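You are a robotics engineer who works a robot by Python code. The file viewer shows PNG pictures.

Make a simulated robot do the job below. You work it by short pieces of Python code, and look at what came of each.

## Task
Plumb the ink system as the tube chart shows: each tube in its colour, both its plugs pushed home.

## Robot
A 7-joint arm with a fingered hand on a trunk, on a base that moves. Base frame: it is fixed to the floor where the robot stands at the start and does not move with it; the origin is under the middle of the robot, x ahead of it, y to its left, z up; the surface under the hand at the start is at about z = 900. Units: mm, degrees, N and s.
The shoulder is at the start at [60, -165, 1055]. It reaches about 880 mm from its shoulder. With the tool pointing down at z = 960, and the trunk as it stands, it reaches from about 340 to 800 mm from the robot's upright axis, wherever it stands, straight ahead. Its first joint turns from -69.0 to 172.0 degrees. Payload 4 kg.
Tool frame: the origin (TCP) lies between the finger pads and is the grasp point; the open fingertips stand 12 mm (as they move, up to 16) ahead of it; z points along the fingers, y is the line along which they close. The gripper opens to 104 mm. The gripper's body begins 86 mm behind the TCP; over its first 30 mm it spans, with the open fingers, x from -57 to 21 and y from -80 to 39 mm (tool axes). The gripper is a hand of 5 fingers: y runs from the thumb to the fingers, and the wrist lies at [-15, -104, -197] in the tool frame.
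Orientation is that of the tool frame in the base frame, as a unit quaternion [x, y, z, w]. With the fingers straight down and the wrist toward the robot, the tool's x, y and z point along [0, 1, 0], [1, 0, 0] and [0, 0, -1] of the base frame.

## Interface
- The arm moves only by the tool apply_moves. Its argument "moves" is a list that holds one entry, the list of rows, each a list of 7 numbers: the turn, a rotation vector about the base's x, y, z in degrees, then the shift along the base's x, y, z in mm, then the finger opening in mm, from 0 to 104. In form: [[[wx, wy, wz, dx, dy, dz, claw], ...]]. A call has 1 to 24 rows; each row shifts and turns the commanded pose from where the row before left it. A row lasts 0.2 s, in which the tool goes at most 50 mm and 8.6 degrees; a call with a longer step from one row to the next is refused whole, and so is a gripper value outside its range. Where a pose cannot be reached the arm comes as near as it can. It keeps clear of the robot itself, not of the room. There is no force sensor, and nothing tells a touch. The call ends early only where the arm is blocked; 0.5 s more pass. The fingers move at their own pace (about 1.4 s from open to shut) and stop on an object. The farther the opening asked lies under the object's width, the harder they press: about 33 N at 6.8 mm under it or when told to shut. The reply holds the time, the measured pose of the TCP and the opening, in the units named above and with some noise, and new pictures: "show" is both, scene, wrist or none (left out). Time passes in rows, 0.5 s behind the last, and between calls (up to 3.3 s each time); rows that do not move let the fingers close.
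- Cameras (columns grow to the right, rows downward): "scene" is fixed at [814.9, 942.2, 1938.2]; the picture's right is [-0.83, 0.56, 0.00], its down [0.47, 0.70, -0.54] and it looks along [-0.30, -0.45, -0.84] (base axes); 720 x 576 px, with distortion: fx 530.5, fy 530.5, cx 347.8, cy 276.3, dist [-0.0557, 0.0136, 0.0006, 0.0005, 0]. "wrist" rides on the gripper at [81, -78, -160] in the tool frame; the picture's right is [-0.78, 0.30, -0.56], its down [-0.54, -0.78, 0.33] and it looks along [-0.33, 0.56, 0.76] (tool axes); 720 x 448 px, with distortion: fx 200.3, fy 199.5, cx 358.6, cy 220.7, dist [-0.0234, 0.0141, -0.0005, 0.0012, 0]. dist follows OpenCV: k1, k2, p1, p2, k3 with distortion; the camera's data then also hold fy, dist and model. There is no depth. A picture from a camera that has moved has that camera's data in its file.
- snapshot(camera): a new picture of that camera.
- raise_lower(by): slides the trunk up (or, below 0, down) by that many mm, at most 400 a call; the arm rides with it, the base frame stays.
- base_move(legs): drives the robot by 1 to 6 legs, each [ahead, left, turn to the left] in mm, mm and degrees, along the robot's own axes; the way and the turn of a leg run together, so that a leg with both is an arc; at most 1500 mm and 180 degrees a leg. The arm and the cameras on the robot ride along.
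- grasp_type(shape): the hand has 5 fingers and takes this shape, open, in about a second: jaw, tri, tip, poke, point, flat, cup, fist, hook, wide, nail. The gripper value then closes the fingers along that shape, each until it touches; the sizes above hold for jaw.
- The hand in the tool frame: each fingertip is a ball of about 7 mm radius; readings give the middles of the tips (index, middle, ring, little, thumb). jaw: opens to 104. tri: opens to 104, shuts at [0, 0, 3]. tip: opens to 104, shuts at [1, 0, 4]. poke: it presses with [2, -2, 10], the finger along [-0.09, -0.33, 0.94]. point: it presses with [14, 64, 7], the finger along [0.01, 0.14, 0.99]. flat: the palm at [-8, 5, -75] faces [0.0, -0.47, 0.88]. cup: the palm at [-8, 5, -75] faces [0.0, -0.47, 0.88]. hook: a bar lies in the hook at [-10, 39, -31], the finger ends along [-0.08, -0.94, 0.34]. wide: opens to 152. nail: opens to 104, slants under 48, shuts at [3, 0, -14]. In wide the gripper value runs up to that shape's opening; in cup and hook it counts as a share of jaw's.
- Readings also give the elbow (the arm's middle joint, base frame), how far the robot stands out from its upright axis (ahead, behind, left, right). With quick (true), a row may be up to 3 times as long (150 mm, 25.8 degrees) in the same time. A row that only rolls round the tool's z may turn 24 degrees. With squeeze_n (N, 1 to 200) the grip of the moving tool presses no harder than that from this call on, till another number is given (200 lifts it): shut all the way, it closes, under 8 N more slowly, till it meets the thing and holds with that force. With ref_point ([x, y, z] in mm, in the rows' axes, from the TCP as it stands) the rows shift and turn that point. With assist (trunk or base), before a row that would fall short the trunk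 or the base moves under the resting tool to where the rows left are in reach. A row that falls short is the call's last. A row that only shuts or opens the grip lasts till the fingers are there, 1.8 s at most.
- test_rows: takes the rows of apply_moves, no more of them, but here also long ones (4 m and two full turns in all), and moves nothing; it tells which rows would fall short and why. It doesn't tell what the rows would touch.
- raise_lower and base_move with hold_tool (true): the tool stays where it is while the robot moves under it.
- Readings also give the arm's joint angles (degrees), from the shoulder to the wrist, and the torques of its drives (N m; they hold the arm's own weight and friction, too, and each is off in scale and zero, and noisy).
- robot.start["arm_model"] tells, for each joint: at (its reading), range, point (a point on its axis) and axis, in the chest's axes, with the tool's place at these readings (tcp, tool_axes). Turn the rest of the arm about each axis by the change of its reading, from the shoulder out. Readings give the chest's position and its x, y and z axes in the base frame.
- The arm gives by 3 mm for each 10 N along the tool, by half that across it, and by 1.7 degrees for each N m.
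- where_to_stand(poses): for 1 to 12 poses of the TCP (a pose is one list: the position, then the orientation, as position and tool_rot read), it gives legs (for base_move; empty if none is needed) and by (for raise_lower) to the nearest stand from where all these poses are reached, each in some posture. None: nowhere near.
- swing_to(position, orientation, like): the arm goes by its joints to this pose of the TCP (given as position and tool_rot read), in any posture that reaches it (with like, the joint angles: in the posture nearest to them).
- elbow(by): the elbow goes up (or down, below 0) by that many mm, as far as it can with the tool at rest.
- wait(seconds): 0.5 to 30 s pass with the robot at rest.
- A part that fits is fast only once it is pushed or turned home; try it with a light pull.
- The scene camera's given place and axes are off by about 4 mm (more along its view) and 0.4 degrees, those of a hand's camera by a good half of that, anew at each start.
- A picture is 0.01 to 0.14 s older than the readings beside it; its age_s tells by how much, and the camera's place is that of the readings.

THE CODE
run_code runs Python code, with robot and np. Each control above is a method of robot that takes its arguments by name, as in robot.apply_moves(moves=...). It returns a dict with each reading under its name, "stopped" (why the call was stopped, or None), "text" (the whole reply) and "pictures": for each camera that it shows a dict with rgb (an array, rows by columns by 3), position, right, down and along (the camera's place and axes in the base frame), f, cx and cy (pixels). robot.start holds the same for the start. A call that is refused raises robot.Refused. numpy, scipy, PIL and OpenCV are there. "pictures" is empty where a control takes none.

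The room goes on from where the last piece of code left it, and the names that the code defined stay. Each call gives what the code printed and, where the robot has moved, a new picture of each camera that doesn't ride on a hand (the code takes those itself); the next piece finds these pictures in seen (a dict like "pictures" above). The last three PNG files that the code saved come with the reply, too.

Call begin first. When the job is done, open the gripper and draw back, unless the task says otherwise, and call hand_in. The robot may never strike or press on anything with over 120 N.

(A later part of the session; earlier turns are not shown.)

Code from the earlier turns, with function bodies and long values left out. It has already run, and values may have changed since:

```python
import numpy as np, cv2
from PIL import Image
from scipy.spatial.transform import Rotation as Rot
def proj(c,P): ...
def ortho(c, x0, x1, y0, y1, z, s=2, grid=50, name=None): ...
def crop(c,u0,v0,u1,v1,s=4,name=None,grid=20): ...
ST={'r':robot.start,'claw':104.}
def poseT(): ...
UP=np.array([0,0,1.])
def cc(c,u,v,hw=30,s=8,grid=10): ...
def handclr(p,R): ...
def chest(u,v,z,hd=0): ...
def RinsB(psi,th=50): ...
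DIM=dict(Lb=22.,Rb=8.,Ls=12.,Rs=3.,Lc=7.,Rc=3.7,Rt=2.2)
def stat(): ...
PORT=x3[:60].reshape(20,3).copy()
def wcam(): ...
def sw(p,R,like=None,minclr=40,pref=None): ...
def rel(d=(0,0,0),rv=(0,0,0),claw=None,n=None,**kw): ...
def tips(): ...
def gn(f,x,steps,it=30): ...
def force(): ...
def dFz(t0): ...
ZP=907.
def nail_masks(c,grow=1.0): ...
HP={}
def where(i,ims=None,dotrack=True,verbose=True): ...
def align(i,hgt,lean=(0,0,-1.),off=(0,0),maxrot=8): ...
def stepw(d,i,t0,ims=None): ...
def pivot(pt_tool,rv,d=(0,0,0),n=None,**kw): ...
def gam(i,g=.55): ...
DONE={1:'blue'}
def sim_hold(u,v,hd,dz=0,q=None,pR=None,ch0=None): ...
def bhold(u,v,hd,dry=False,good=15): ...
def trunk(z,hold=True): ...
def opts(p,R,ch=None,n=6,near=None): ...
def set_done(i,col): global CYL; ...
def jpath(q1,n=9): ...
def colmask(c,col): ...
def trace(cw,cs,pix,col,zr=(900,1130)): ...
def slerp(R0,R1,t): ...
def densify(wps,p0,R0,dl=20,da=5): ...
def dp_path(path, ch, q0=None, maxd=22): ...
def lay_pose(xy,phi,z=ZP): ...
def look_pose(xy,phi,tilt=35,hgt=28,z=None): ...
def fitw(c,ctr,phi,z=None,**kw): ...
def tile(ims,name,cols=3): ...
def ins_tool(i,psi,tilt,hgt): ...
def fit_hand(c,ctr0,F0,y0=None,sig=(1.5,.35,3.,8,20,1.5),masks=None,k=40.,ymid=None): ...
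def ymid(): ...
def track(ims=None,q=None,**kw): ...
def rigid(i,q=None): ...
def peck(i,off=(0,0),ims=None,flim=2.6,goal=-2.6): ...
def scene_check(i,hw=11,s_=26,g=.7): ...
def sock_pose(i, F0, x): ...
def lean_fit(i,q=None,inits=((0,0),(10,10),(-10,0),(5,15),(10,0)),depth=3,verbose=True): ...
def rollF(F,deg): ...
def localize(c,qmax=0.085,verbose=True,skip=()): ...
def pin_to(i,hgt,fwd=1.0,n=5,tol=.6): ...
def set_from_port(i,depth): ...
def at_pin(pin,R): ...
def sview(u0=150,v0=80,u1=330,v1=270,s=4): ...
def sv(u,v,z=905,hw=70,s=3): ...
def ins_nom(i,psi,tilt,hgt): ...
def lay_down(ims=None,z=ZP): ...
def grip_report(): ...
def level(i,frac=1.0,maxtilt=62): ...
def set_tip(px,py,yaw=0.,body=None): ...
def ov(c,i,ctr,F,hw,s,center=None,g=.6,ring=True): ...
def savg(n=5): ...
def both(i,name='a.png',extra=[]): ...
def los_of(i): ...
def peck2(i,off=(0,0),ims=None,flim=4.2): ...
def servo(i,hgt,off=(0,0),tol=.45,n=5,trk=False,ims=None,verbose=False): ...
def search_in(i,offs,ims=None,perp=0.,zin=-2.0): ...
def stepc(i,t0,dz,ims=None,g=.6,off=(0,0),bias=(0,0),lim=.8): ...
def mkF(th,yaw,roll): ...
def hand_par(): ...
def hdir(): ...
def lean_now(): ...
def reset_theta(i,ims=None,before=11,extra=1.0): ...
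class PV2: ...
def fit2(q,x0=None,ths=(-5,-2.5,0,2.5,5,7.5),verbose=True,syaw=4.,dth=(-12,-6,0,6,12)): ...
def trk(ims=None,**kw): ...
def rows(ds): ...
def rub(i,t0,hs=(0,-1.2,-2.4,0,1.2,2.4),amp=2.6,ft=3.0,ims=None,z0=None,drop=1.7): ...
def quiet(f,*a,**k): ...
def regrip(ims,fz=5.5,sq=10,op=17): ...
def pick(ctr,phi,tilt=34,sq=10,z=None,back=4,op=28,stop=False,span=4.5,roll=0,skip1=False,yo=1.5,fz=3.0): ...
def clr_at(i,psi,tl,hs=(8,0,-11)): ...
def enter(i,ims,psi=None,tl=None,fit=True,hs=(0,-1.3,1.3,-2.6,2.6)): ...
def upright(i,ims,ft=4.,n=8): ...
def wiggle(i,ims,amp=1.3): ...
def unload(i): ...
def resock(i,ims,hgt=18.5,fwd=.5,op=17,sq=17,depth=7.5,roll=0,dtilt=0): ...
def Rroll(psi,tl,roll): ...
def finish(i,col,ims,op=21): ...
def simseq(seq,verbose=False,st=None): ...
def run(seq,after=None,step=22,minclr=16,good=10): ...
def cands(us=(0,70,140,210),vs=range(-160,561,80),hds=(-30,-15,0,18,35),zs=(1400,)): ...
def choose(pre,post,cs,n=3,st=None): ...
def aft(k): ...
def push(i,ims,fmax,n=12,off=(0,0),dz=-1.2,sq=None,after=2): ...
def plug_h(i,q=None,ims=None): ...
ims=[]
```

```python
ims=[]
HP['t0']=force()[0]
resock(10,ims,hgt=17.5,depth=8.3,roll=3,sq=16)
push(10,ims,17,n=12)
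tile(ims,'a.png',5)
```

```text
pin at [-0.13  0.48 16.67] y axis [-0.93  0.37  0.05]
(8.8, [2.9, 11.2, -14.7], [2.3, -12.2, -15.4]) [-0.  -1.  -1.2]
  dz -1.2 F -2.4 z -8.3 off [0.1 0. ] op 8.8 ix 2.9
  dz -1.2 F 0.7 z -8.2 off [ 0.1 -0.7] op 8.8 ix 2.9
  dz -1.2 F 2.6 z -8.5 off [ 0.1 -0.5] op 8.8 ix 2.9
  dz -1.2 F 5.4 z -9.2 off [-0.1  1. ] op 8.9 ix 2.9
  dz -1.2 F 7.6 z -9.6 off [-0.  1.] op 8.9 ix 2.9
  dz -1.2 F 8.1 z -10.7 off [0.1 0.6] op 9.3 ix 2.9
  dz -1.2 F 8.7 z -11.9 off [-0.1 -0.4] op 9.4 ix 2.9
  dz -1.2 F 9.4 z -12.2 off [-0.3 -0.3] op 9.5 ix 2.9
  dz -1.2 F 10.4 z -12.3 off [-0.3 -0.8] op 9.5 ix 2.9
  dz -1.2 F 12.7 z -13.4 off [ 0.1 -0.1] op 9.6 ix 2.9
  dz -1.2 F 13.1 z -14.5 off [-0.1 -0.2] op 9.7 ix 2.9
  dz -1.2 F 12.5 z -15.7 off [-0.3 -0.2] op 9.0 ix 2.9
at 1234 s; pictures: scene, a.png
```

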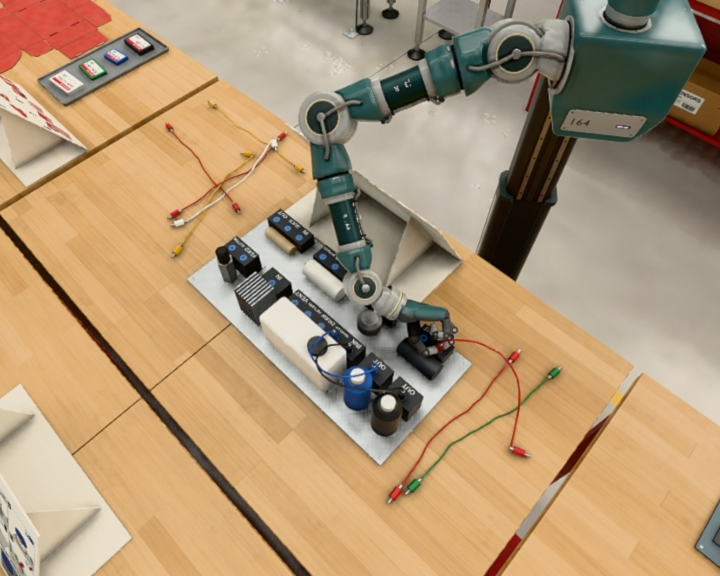

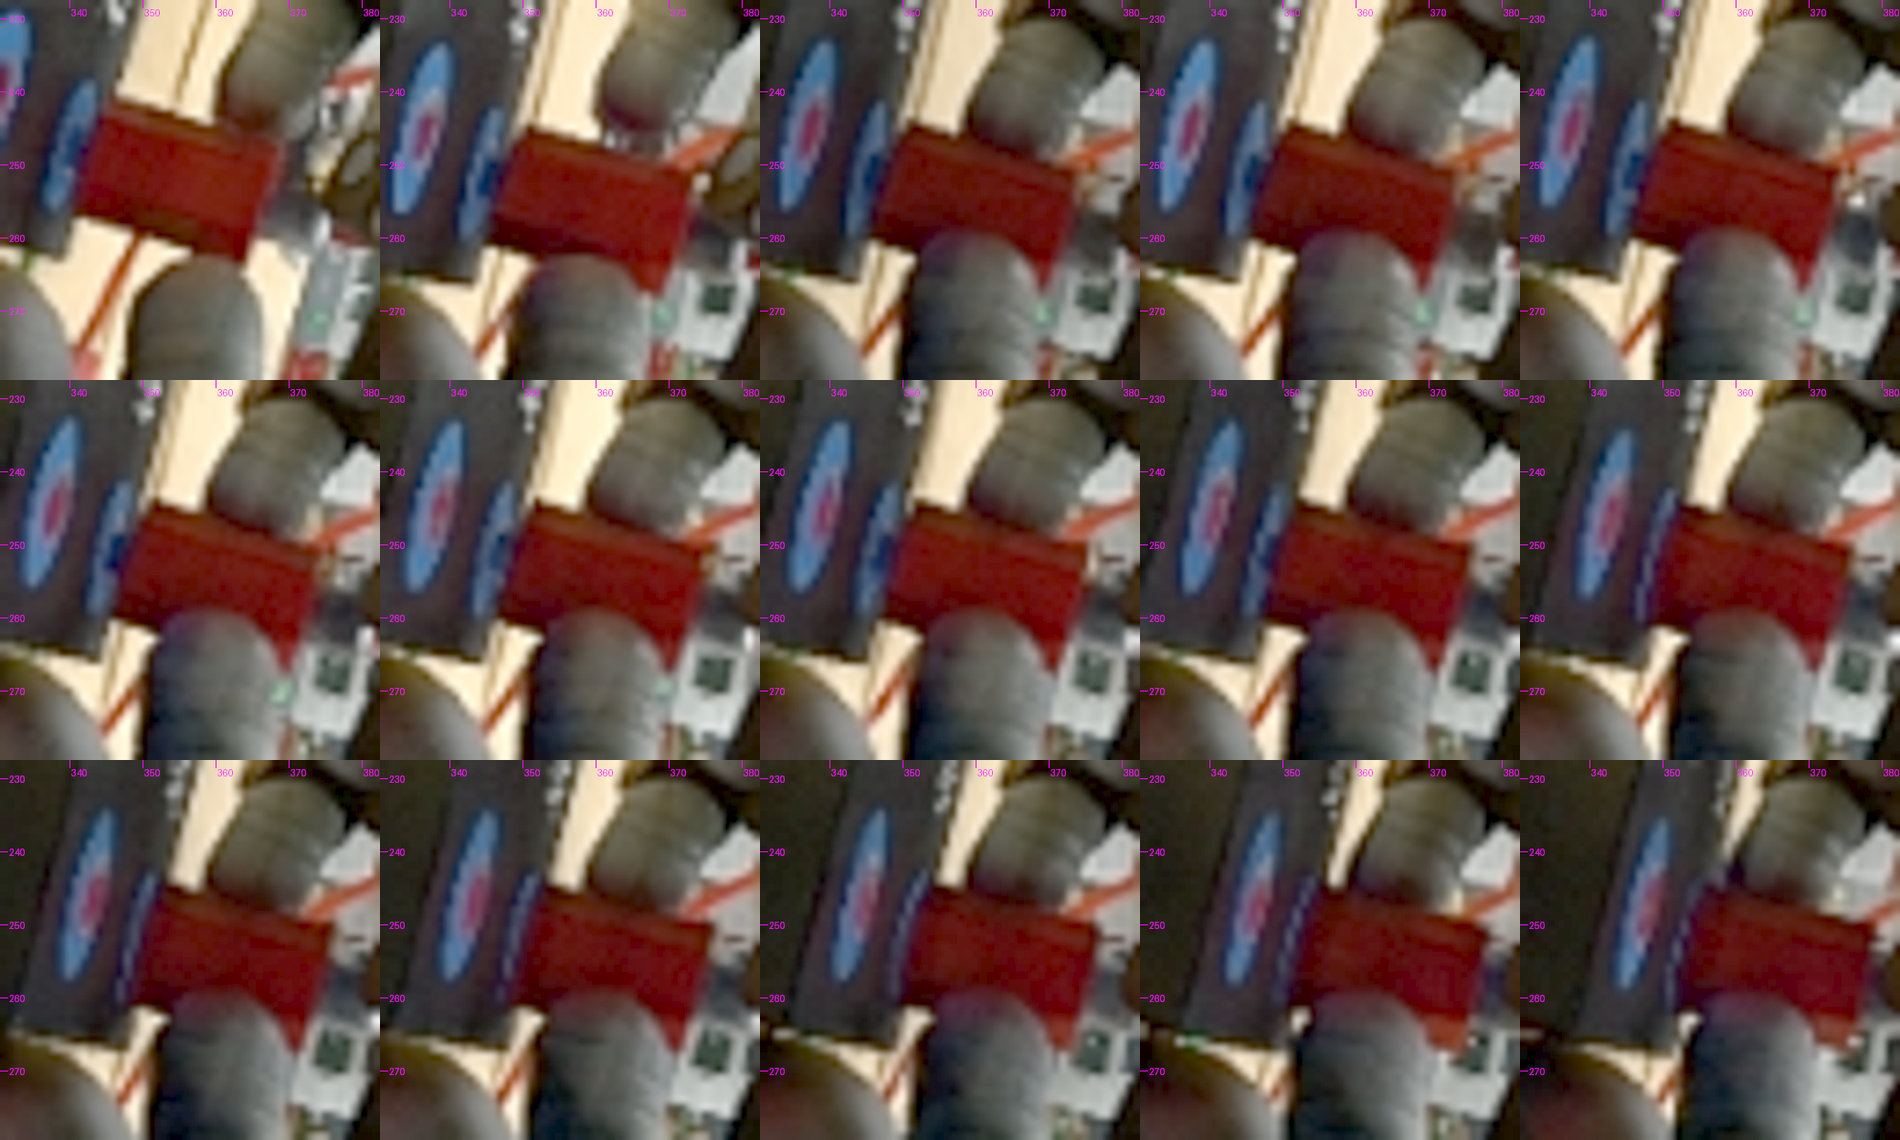

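```python
def finish2(i,col,ims,op=21):
    t0=HP['t0']; f=dFz(t0); L=[]
    for k in range(16):
        if f<5.5: break
        f,d=quiet(stepc,i,t0,2.0 if f>9 else 1.2,None,g=.5,bias=(-.05,-.15)); L.append((round(float(f),1),round(float(d),1)))
    print('  unload',L)
    rel(claw=op,n=2); rel([0,0,7]); rigid(i); set_done(i,col); return plug_h(i,ims=ims)
ims=[]; finish2(10,'red',ims); tile(ims,'a.png',4); stat()
```

```text
unload [(8.5, -15.8), (5.8, -15.5), (6.3, -15.4), (1.4, -15.3)]
gap [(109, [1.6, 5.4, 0.4, -0.2]), (110, [1.6, 5.4, 0.4, -0.2]), (111, [1.6, 65.5, 0.4, -0.2])]
t 1237.7 tcp [534.35 567.9  951.  ] q [ 29.  69. -73.  92. -21.  43.  -6.] elb [ 454.  176. 1281.] open 21.7 clr [20. -2.] chest [  74.  487. 1399.]
at 1238 s; pictures: scene, a.png
```

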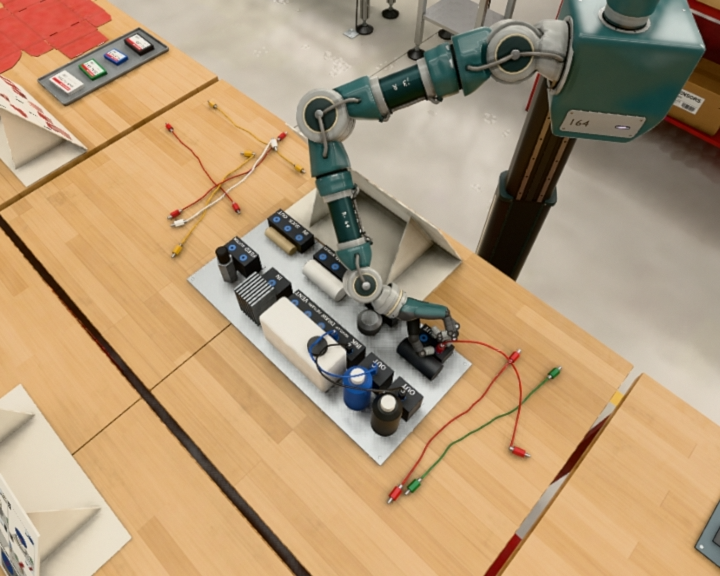

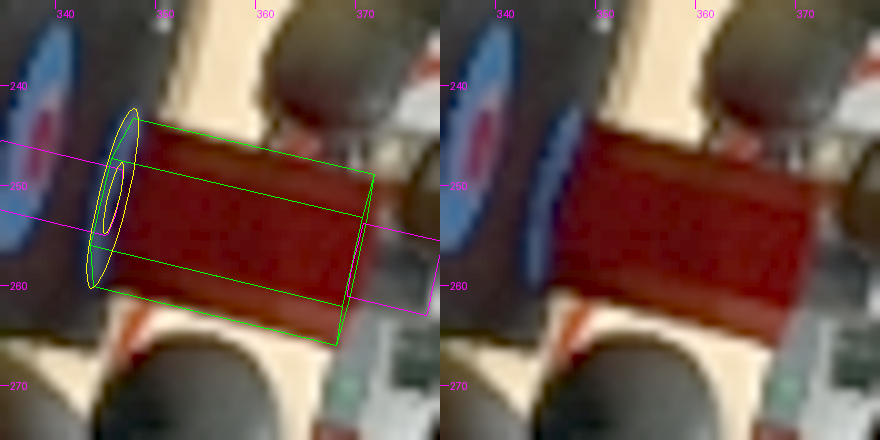

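```python
q=wcam(); ims=[]
for i in (0,1,2,3):
    print(i,proj(q,PORT[i]).round())
Image.fromarray(q['rgb']).resize((1440,896)).save('w.png')
print(PORT[[0,1,2,3,10,11,12]])
```

```text
0 [335. 430.]
1 [297. 591.]
2 [-5865. 28013.]
3 [-2.10e+25  7.86e+25]
[[666.3  569.7  964.49]
 [665.95 494.82 964.45]
 [665.54 429.87 964.55]
 [665.24 389.87 964.58]
 [529.59 555.66 940.69]
 [529.4  515.67 940.7 ]
 [528.9  420.8  940.73]]
at 1238 s; pictures: w.png
```

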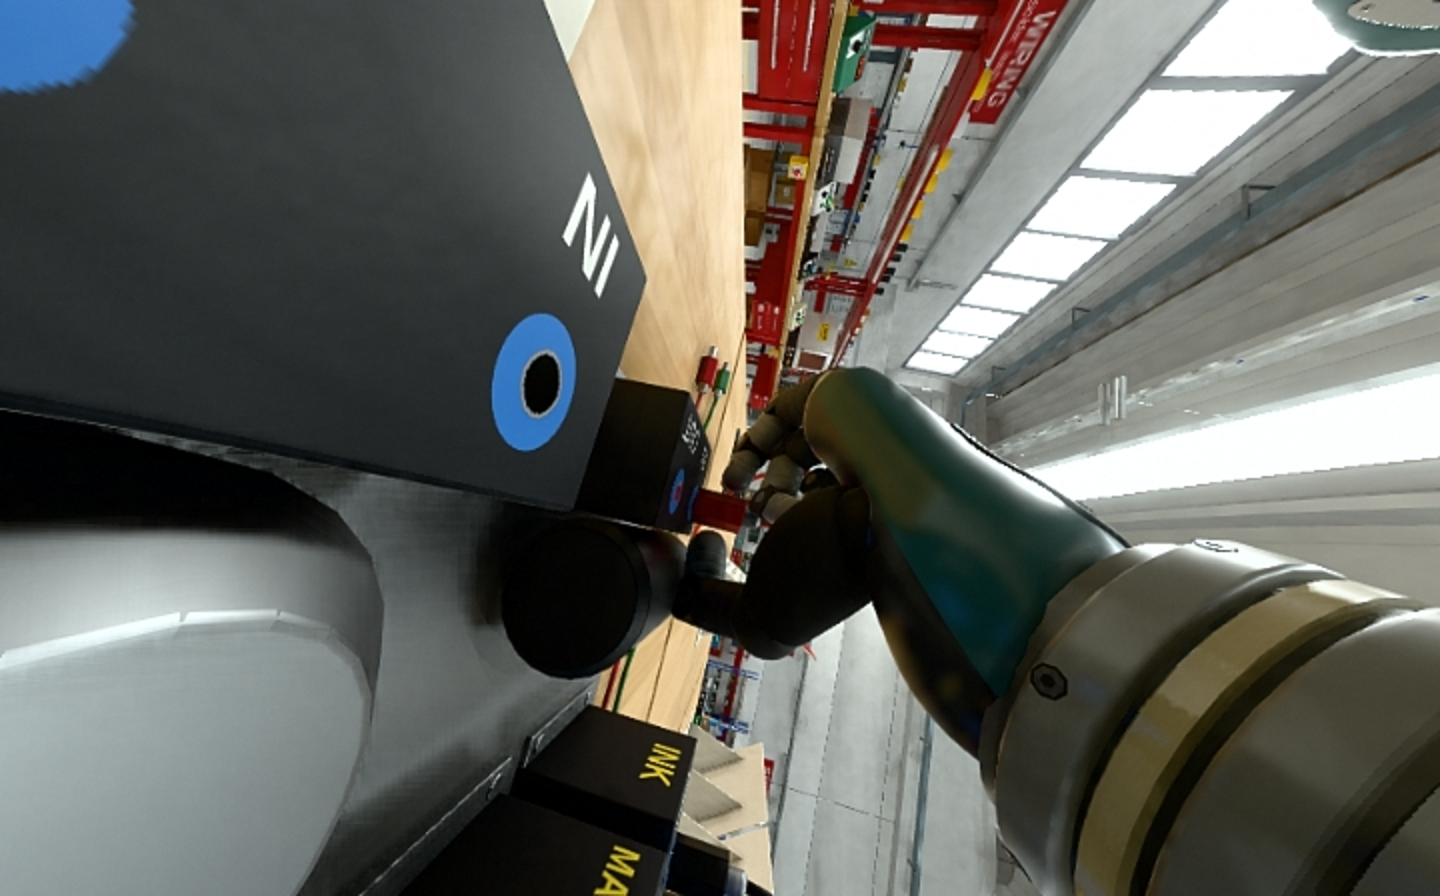

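```python
qs=[wcam() for k in range(4)]; q=dict(qs[0]); q['rgb']=np.mean([x['rgb'] for x in qs],0).round().astype(np.uint8)
tile([gam(crop(q,322,402,382,448,14),.4),gam(crop(q,330,230,390,276,14),.5)],'a.png',2)
```

```text
at 1238 s; pictures: a.png
```

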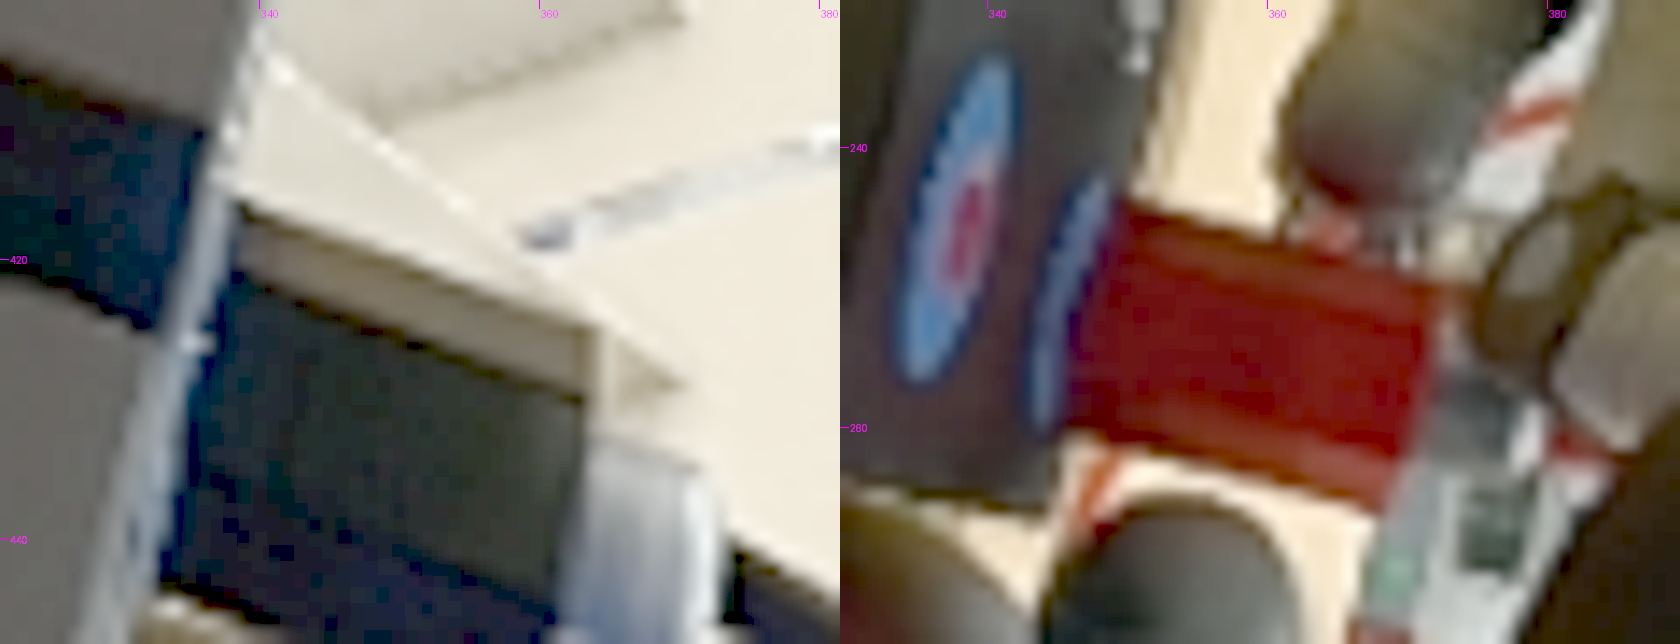

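```python
ims=[]; plug_h(0,q,ims)
print('cam',q['position'] if 'position' in q else q.keys())
rel([0,0,8],claw=30); rel(-hdir()*16+[0,0,12]); stat(); print(handclr(*poseT())[0].round())
q=wcam(); print([proj(q,PORT[i]).round() for i in (0,1,10)])
plug_h(10,q,ims); tile(ims,'a.png',4)
Image.fromarray(q['rgb']).resize((1440,896)).save('w.png')
```

```text
gap [(78, [0.4, 19.6, -0.4, 0.2]), (78, [0.5, 19.5, -0.3, 0.3]), (78, [0.5, 19.6, -0.2, 0.4])]
cam [540.84 379.49 968.28]
t 1239.7 tcp [528.62 555.23 970.4 ] q [ 28.  73. -72.  96. -20.  43.  -6.] elb [ 448.  166. 1300.] open 29.2 clr [34. 11.] chest [  75.  488. 1400.]
[10.  9. 27. 48. 52. 40. 28. 51. 65. 61. 79. 64. 22. 38. 40. 51. 61. 66. 69. 82. 83. 37. 32. 60.]
[array([315., 413.]), array([270., 524.]), array([327., 253.])]
gap [(112, [0.9, 2.0, 0.7, 0.2]), (112, [0.9, 2.0, 0.7, 0.2]), (112, [0.9, 62.5, 0.7, 0.2])]
at 1240 s; pictures: scene, a.png, w.png
```

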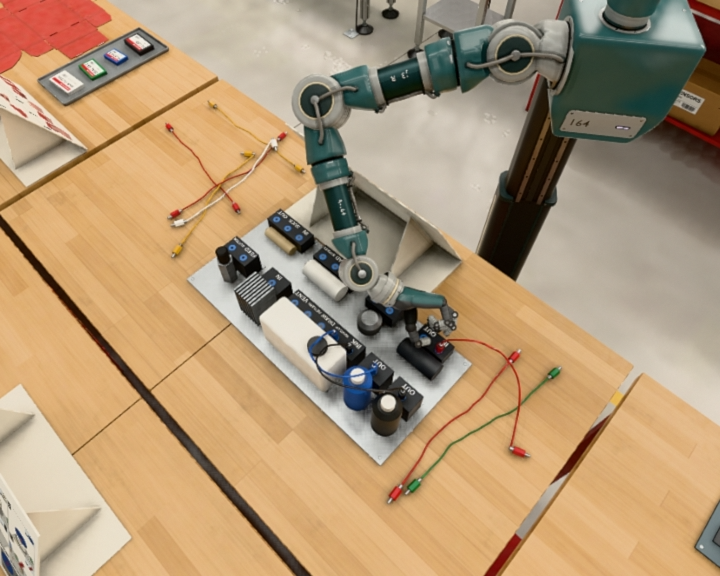

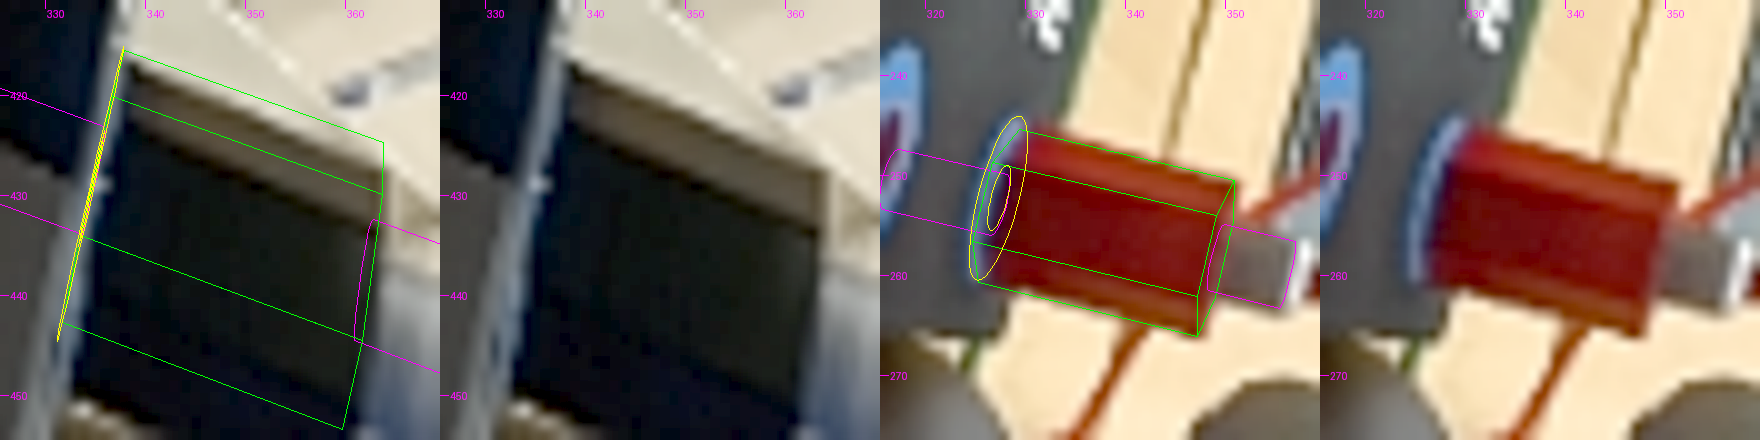

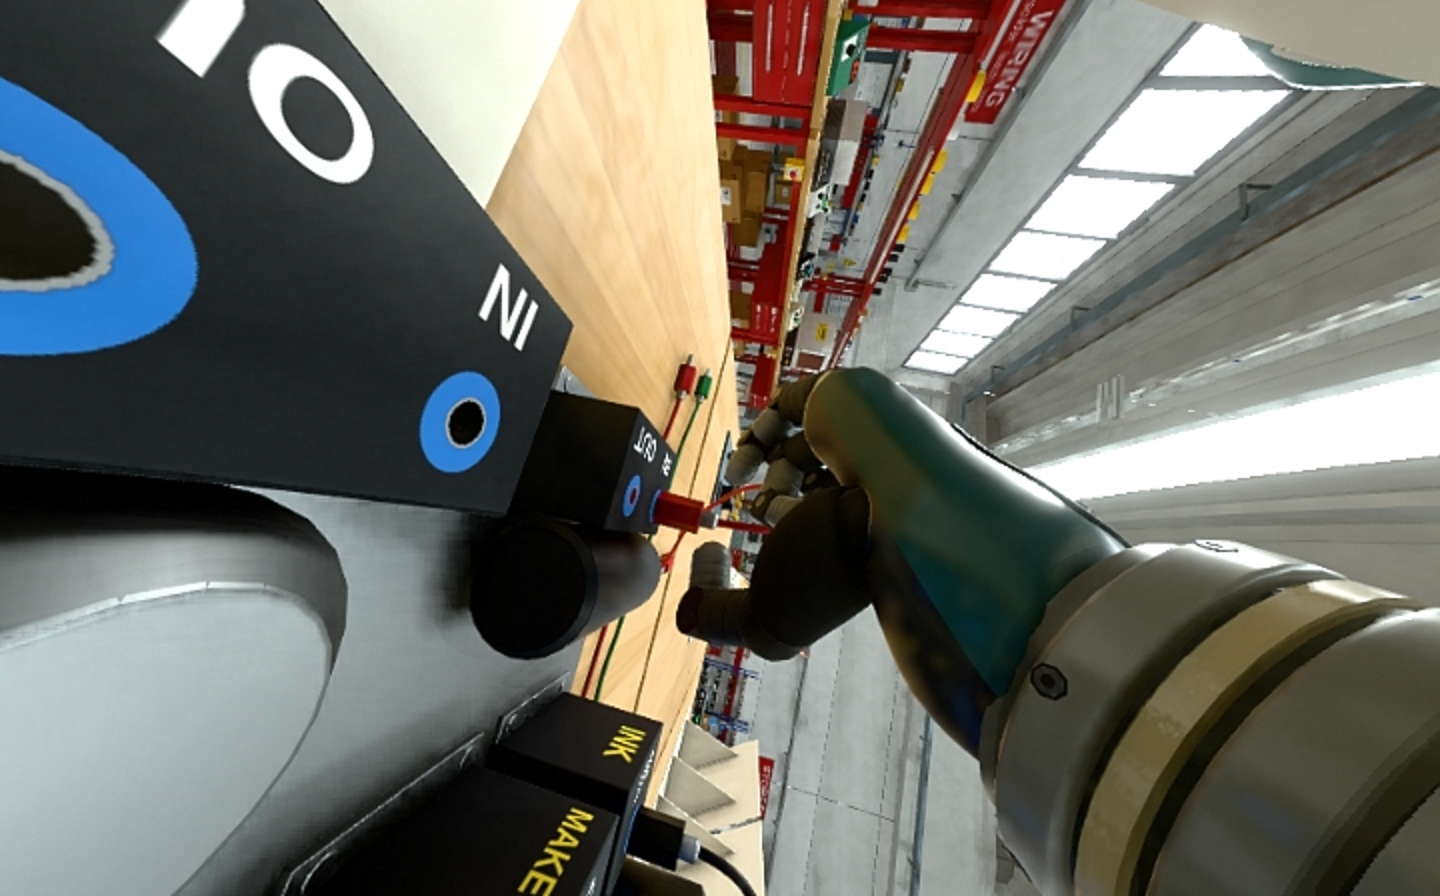

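```python
def plug_h(i,q=None,ims=None,ql=None,verbose=True,r0=(0,20,40),mask=True):
    q=q or wcam(); ql=ql or localize(q,verbose=False,skip=tuple(DONE))
    F0=np.array([[0,0,-1.],[1,0,0],[0,-1,0]]).T
    m,mi=nail_masks(q); best=[]
    for r in r0:
        ps=lambda x:(PORT[i]+[x[2],x[3],11+x[0]],Rot.from_rotvec([0,0,x[1]],degrees=True).as_matrix()@F0)
        x=np.array([0.8,r,0,0])
        for band in (3,2):
            pv=PV2(ql,*ps(x),mask=m if mask else None,band=band); x,rr=gn(lambda x:np.r_[pv.res(*ps(x)),x[2:]*60],x,[.4,3,.3,.3],it=10)
        best.append(((rr**2).mean(),x))
    e,x=min(best,key=lambda t:t[0])
    if verbose: print('gap',round(e),x.round(1).tolist())
    if ims is not None:
        x0=x.copy(); x0[0]=0
        ims+=[ov(ql,i,*ps(x0),22,10),ov(ql,i,ps(x0)[0],None,22,10,ring=False)]
    return x[0]
ims=[]
rel(hdir()*16+[0,0,-10],claw=24); HP['t0']=force()[0]
resock(10,ims,hgt=16,depth=10.3,sq=16,op=19)
ims=[]; t0=HP['t0']
def axv(i):
    ql=HP['ql']; return gam(cc(ql,*proj(ql,PORT[i]+10*UP).round(),18,9),.55)
for dz in [0]+[-1.2]*12:
    f,d=quiet(stepc,10,t0,dz,None,g=.5,bias=(-.05,-.15)); g=plug_h(10,HP['ql'],ql=HP['ql'],verbose=False,r0=(3,)); print(dz,round(f,1),round(d,1),round(g,2)); ims.append(axv(10))
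    if f>9: break
for dz in [1.5]*14:
    f,d=quiet(stepc,10,t0,dz,None,g=.5,bias=(-.05,-.15)); g=plug_h(10,HP['ql'],ql=HP['ql'],verbose=False,r0=(3,)); print(dz,round(f,1),round(d,1),round(g,2)); ims.append(axv(10))
    if f<-6 or g>2.6: break
tile(ims,'a.png',6)
```

```text
pin at [-0.04  0.29 16.87] y axis [-0.93  0.37  0.05]
(8.0, [12.8, 10.2, -12.7], [3.0, -12.2, -15.1]) [-3.7  2.2  2.8]
0 4.2 -10.3 0.62
-1.2 4.6 -10.4 0.65
-1.2 6.4 -11.0 0.7
-1.2 6.9 -11.1 0.71
-1.2 9.0 -11.2 0.85
-1.2 11.0 -11.4 0.53
1.5 10.0 -11.6 0.66
1.5 5.0 -11.4 0.68
1.5 2.2 -11.3 0.6
1.5 -1.1 -11.3 0.38
1.5 -5.0 -11.0 0.4
1.5 -6.4 -10.7 0.39
at 1249 s; pictures: scene, a.png
```

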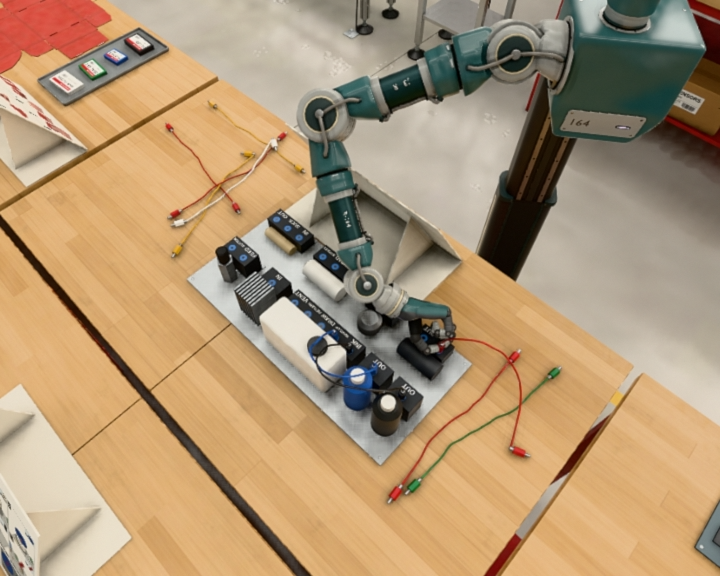

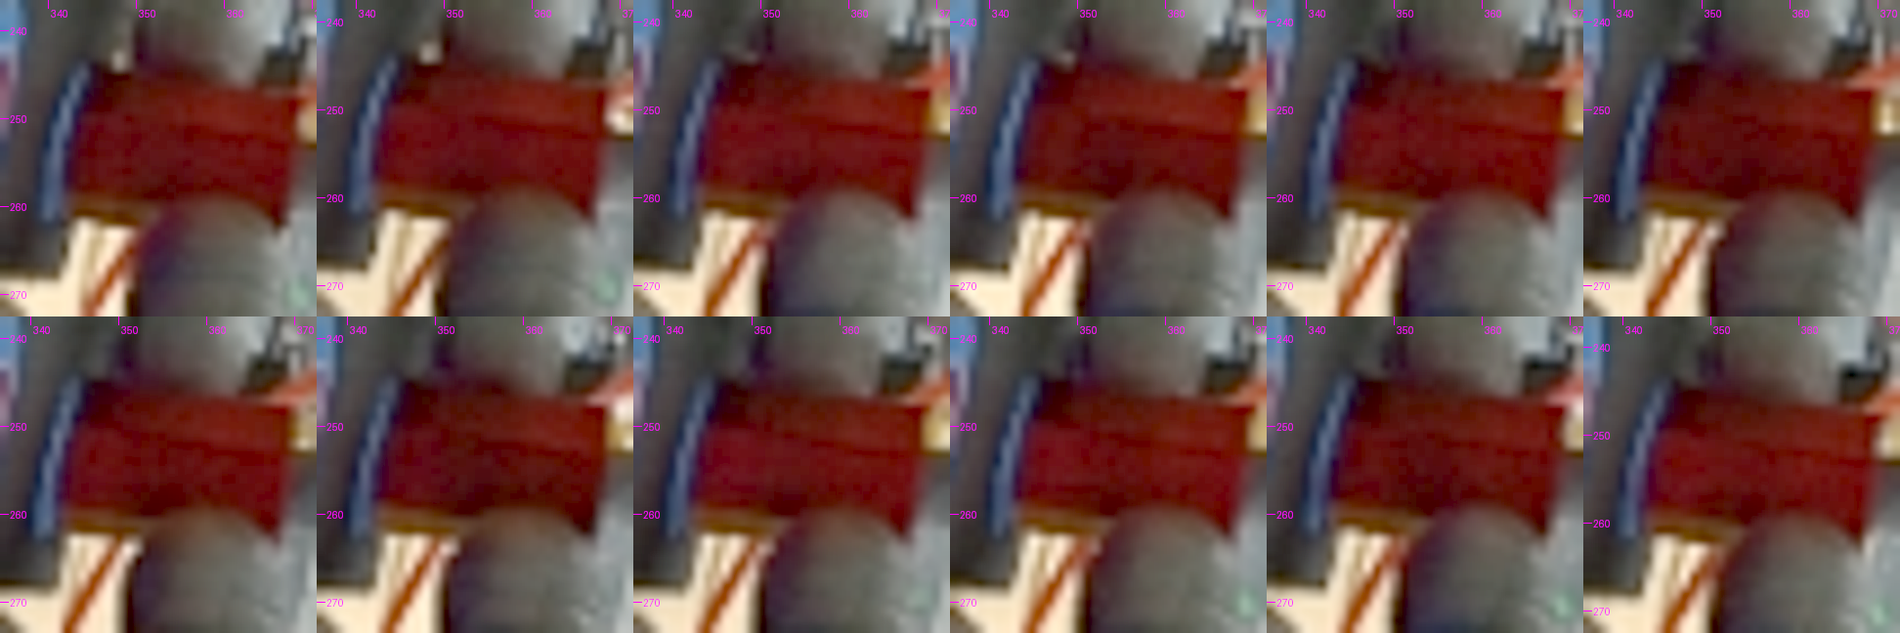

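```python
ims=[]
rel([0,0,-3]); print(dFz(t0)); rel(claw=22,n=2); rel([0,0,8],claw=28); print(tips()); rel(-hdir()*14+[0,0,12]); plug_h(10,ims=ims); stat()
s=savg(); ims.append(ortho(s,380,850,560,900,903,1.2,50)); tile(ims,'a.png',3)
```

```text
-0.2662210088924566
(27.6, [1.6, 22.5, -14.3], [2.0, -22.4, -14.9])
gap 103 [1.2, 6.4, -0.1, 0.2]
t 1253.0 tcp [529.79 557.33 971.1 ] q [ 30.  73. -74.  96. -20.  42.  -6.] elb [ 450.  165. 1301.] open 27.5 clr [36.  9.] chest [  75.  488. 1402.]
at 1253 s; pictures: scene, a.png
```

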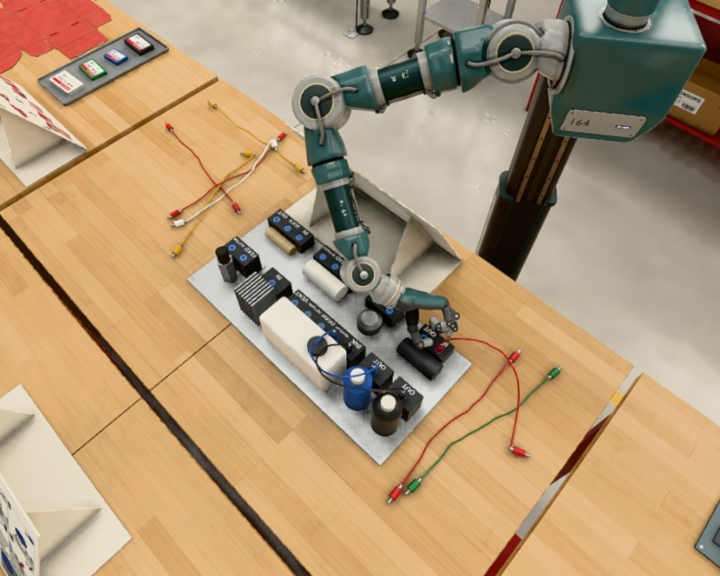

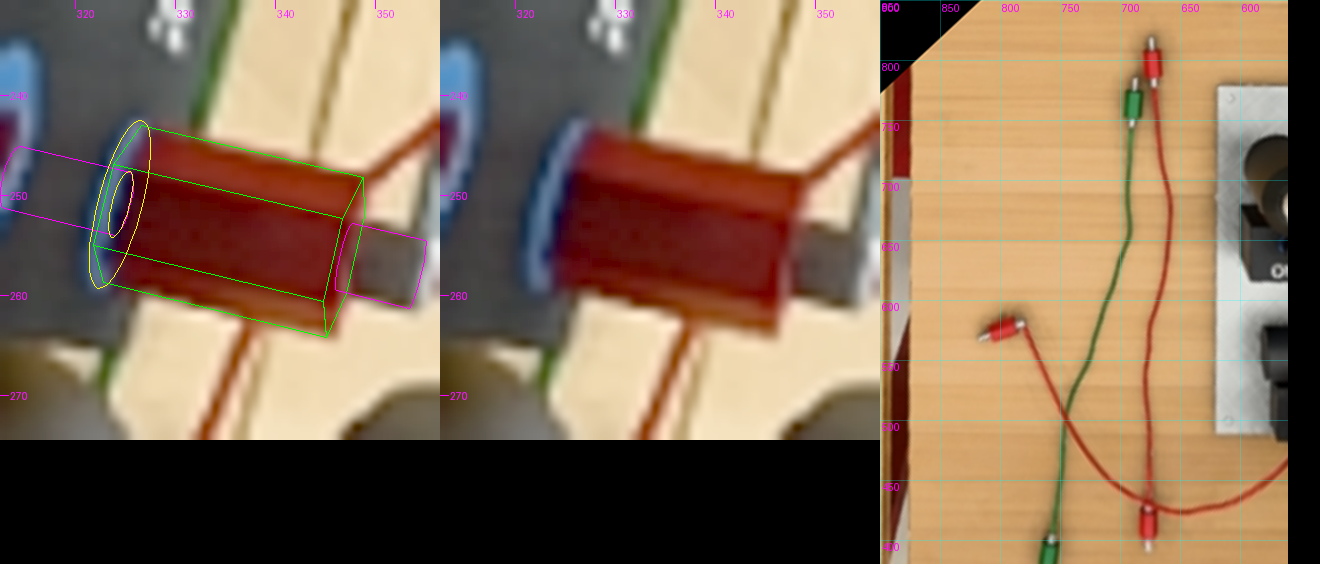

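```python
lp=look_pose([577,797],107,33)
for ch in [(80,555,1400,35),(210,555,1400,35),(210,555,1300,35),(210,555,1300,15)]:
    print(ch); opts(*lp,ch=chest(*ch),n=4)
print('ins'); 
for ch in [(210,150,1400,20),(210,200,1400,14)]:
    print(ch); opts(*ins_nom(4,17,56,0),ch=chest(*ch),n=4)
```

```text
(80, 555, 1400, 35)
   [  65.   43. -116.   97.   -7.  -38.  148.] [ 538.  406. 1283.] marg 24.0 clr 60.0
   [  59.   45. -108.   97.   -4.  -38.  141.] [ 529.  391. 1266.] marg 31.0 clr 45.0
   [ -0.  -4.   4.  97.  16. -53.  19.] [ 225.  484. 1061.] marg 19.0 clr 57.0
   [ -0.   0.  -1.  97.  17. -52.  25.] [ 239.  464. 1060.] marg 23.0 clr 40.0
(210, 555, 1400, 35)
   [ 41.  42. -96. 112. -12. -57. 134.] [ 617.  377. 1200.] marg 32.0 clr 80.0
   [  48.   42. -104.  112.  -12.  -58.  140.] [ 632.  393. 1217.] marg 32.0 clr 96.0
   [ 35.  43. -89. 112. -12. -56. 128.] [ 599.  364. 1184.] marg 32.0 clr 62.0
   [  54.   40. -112.  112.  -12.  -59.  146.] [ 645.  410. 1233.] marg 26.0 clr 99.0
(210, 555, 1300, 35)
   [  77.   40. -125.  127.    0.  -67.  152.] [ 685.  437. 1230.] marg 17.0 clr 57.0
   [  72.   43. -118.  127.    0.  -67.  146.] [ 678.  417. 1209.] marg 17.0 clr 51.0
   [  65.   45. -111.  127.    0.  -67.  140.] [ 668.  399. 1187.] marg 17.0 clr 45.0
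   [  58.   46. -103.  127.    0.  -67.  134.] [ 656.  384. 1164.] marg 17.0 clr 35.0
(210, 555, 1300, 15)
   [  79.   18. -123.  118.    7.  -59.  146.] [ 642.  406. 1230.] marg 24.0 clr 53.0
   [  75.   21. -119.  118.    7.  -60.  140.] [ 636.  390. 1207.] marg 26.0 clr 43.0
   [  84.   16. -128.  118.    6.  -58.  152.] [ 646.  423. 1252.] marg 19.0 clr 62.0
   [  70.   23. -113.  118.    7.  -60.  134.] [ 627.  375. 1184.] marg 26.0 clr 33.0
ins
(210, 150, 1400, 20)
   [ 52.  37. -99. 107. -22. -37.  19.] [ 593.  -88. 1223.] marg 37.0 clr 83.0
   [ 46.  38. -92. 107. -19. -36.  11.] [ 576.  -96. 1204.] marg 37.0 clr 83.0
   [  57.   36. -106.  107.  -24.  -39.   27.] [ 608.  -78. 1242.] marg 37.0 clr 83.0
   [  63.   35. -113.  107.  -26.  -41.   33.] [ 621.  -65. 1261.] marg 34.0 clr 83.0
(210, 200, 1400, 14)
   [  58.   38. -107.  109.  -26.  -34.   26.] [ 579.  -79. 1246.] marg 35.0 clr 82.0
   [  52.   39. -100.  109.  -23.  -32.   18.] [ 563.  -88. 1227.] marg 35.0 clr 78.0
   [  63.   37. -114.  109.  -29.  -36.   34.] [ 594.  -67. 1265.] marg 33.0 clr 83.0
   [ 46.  40. -92. 109. -18. -30.   8.] [ 545.  -95. 1208.] marg 35.0 clr 64.0
at 1253 s; pictures: none, as the robot has not moved
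```

```python
R0=poseT()[1]
seq=[at_pin([522,528,1000],R0),at_pin([530,525,1110],RinsB(75,40)),('b',190,555,35,1400)]
print(simseq(seq,verbose=True)[0])
lp=look_pose([577,797],107,33)
ok=run(seq)
if ok:
    rel(claw=40,n=1)
    ok=sw(lp[0]+[0,-20,130],lp[1],like=[52,42,-106,110,-12,-50,140])
```

```text
[ 522.  528. 1000.] q[ 29.  78. -73.  98. -18.  44.  -7.] clr 44 fing 34 marg 46 j6 44 err 0.0 score 21.3
   [ 530.  525. 1110.] q[ 49.  84. -71. 109. -44.  57.  35.] clr 57 fing 59 marg 35 j6 45 err 0.0 score 23.2
   ('b', 190, 555, 35, 1400) q[ 42. 103. -80. 131. -40.  44.  23.] clr 61 fing 0 marg 13 j6 44 err 0.0 score 16.6
16.995123229250897
t 1259.9 tcp [ 530.06  535.57 1099.8 ] q [ 42. 102. -80. 133. -42.  42.  26.] elb [ 501.  157. 1444.] open 27.5 clr [ 58. 140.] chest [ 192.  546. 1400.]
swing to [  64.   51. -104.  131.    5.  -65.  133.] clr [ 38. 137.]
NOT SWINGING
at 1261 s; pictures: scene
```

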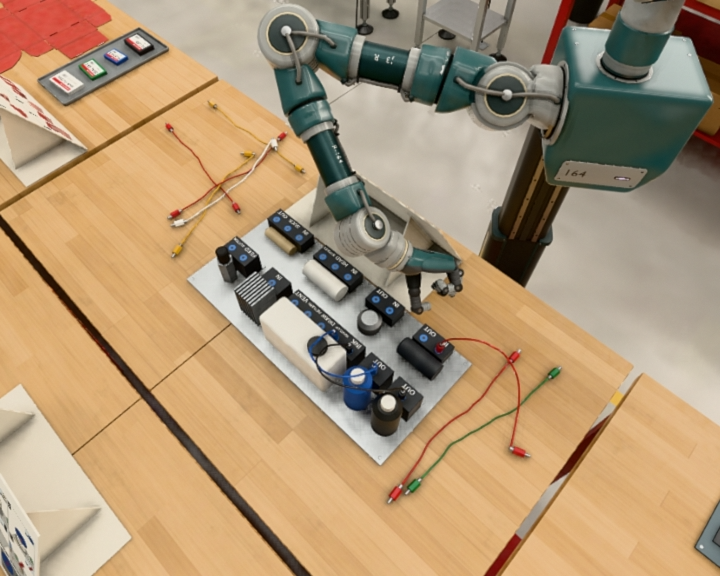

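```python
ok=run([at_pin([590,640,1140],RinsB(75,30))])
if ok: ok=sw(lp[0]+[0,-10,130],lp[1],like=[60,45,-106,125,0,-62,135])
if ok: ok=run([lp])
q=wcam(); tile([cc(q,360,255,60,5)],'a.png',1)
```

```text
t 1263.7 tcp [ 591.97  649.6  1127.6 ] q [ 51.  76. -64. 121. -63.  59.  71.] elb [ 591.  231. 1340.] open 40.6 clr [152. 144.] chest [ 193.  547. 1402.]
swing to [  64.   49. -104.  129.    5.  -66.  133.] clr [124. 144.]
t 1267.1 tcp [ 564.68  785.43 1050.6 ] q [ 59.  50. -97. 130.   6. -67. 129.] elb [ 640.  362. 1273.] open 40.6 clr [115. 159.] chest [ 193.  548. 1399.]
t 1269.5 tcp [563.46 795.32 924.  ] q [  47.   42. -101.  110.  -11.  -56.  137.] elb [ 612.  383. 1217.] open 40.6 clr [82. 30.] chest [ 192.  548. 1401.]
at 1269 s; pictures: scene, a.png
```

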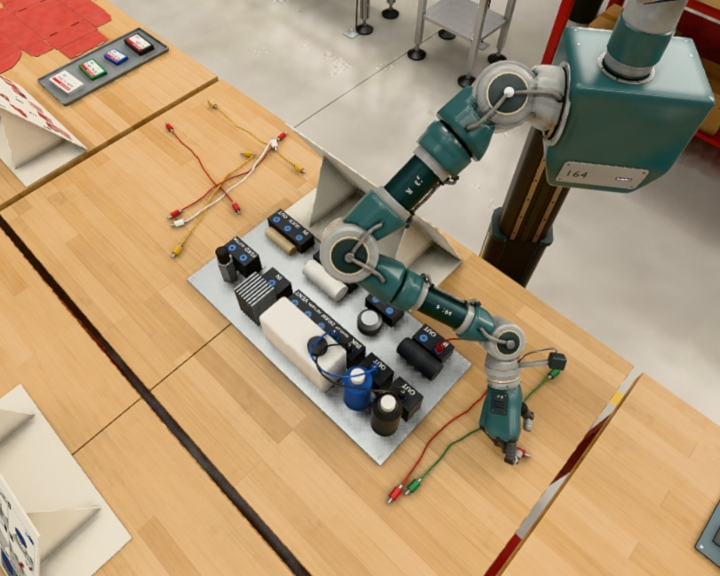

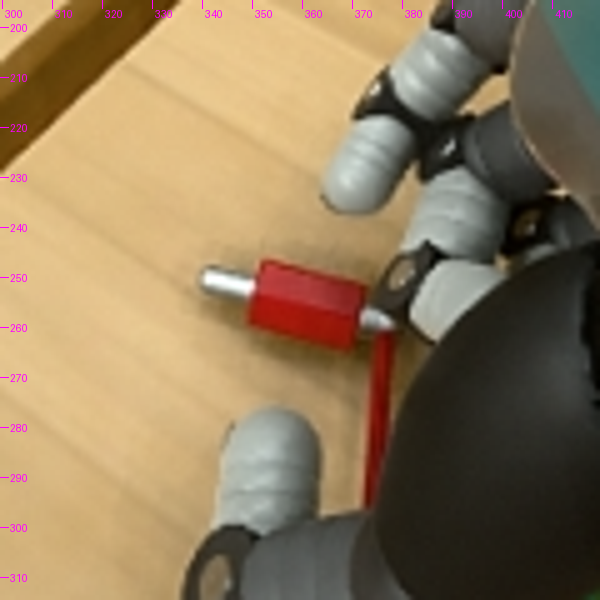

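```python
ok=pick(np.array([577,797,ZP]),107,tilt=33,roll=0,yo=0,fz=4.5,back=3.5); print(ok)
```

```text
fit1 [574.67 795.18 112.51  -4.05] 8.9
fit2 [575.12 796.73 110.46   1.4 ] 9.0
touch [-0.6 -0.3 -0.3  1.   3.3  2.8  6.3] pin [576.44 792.27 907.74]
fit3 [573.79 796.89 109.76   0.68] 8.9 in tool [  6.06  -0.44 -10.9 ]
(10.5, [3.0, 10.7, -13.8], [2.8, -13.9, -16.0])
(8.4, [4.1, 11.1, -13.3], [2.7, -14.1, -13.8])
  fit2 [(58, -5.0, 53), (53, -2.5, 52), (49, 0.0, 55), (45, 2.5, 64), (41, 5.0, 80), (37, 7.5, 100)]
  grip: along 4.4 shallow 4.0 theta 53.9 yaw -2.4 off flats 28
     tip [22.17 -2.44  4.55]
True
at 1280 s; pictures: scene, pk.png
```

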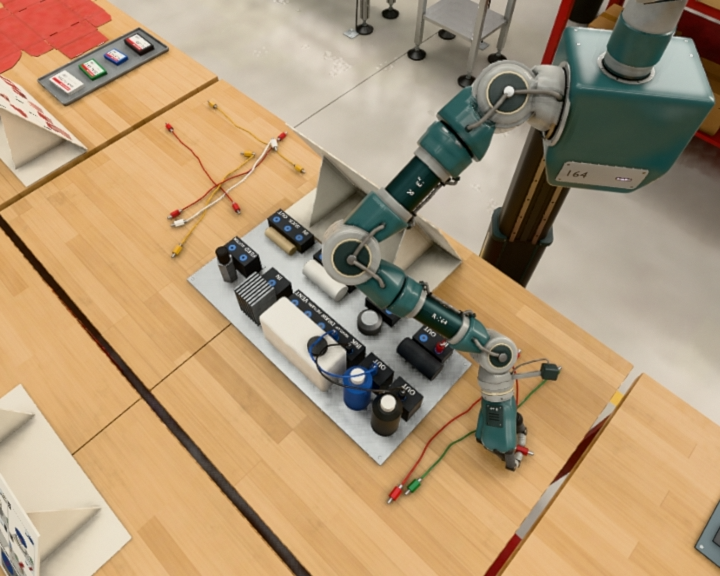

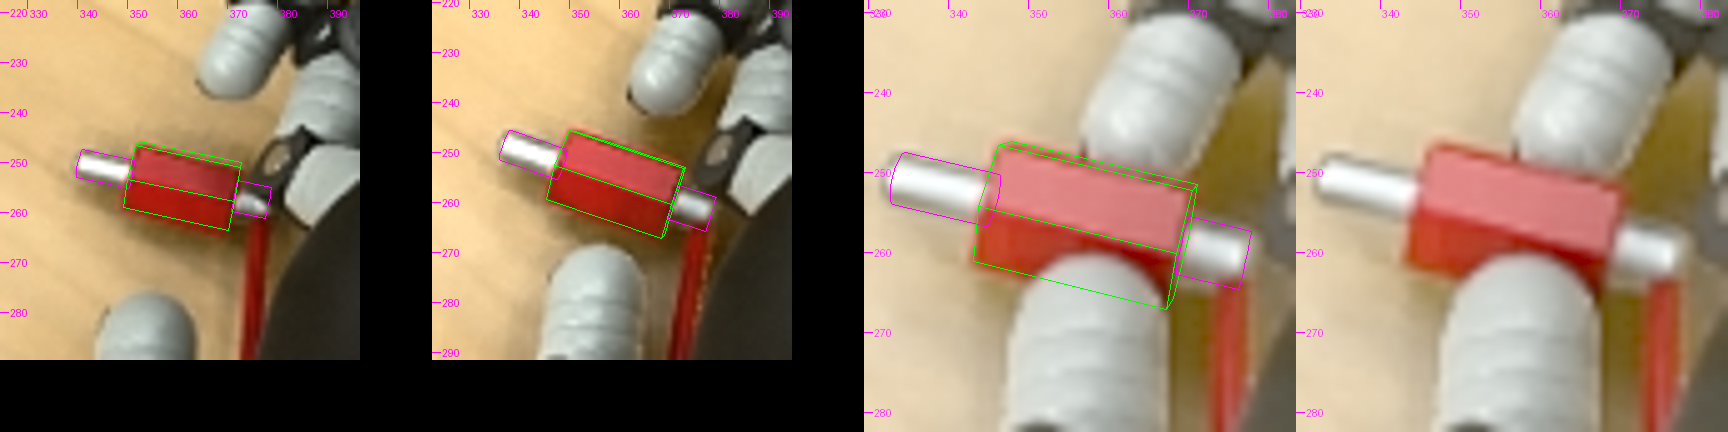

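```python
ims=[]; regrip(ims); tile(ims,'a.png',4)
```

```text
[0.6 1.7] [1.3 2.8 5.5] pin [576.69 793.56 907.84]
(10.9, [3.6, 12.2, -14.3], [2.8, -13.4, -16.0])
(9.1, [3.1, 11.8, -13.5], [2.3, -13.9, -14.6])
  fit2 [(54, -5.0, 57), (49, -2.5, 56), (45, 0.0, 62), (41, 2.5, 75), (37, 5.0, 94), (34, 7.5, 118)]
  grip: along 3.9 shallow 2.8 theta 50.0 yaw -2.8 off flats 29
     tip [21.21 -2.12  4.57]
at 1287 s; pictures: scene, a.png
```

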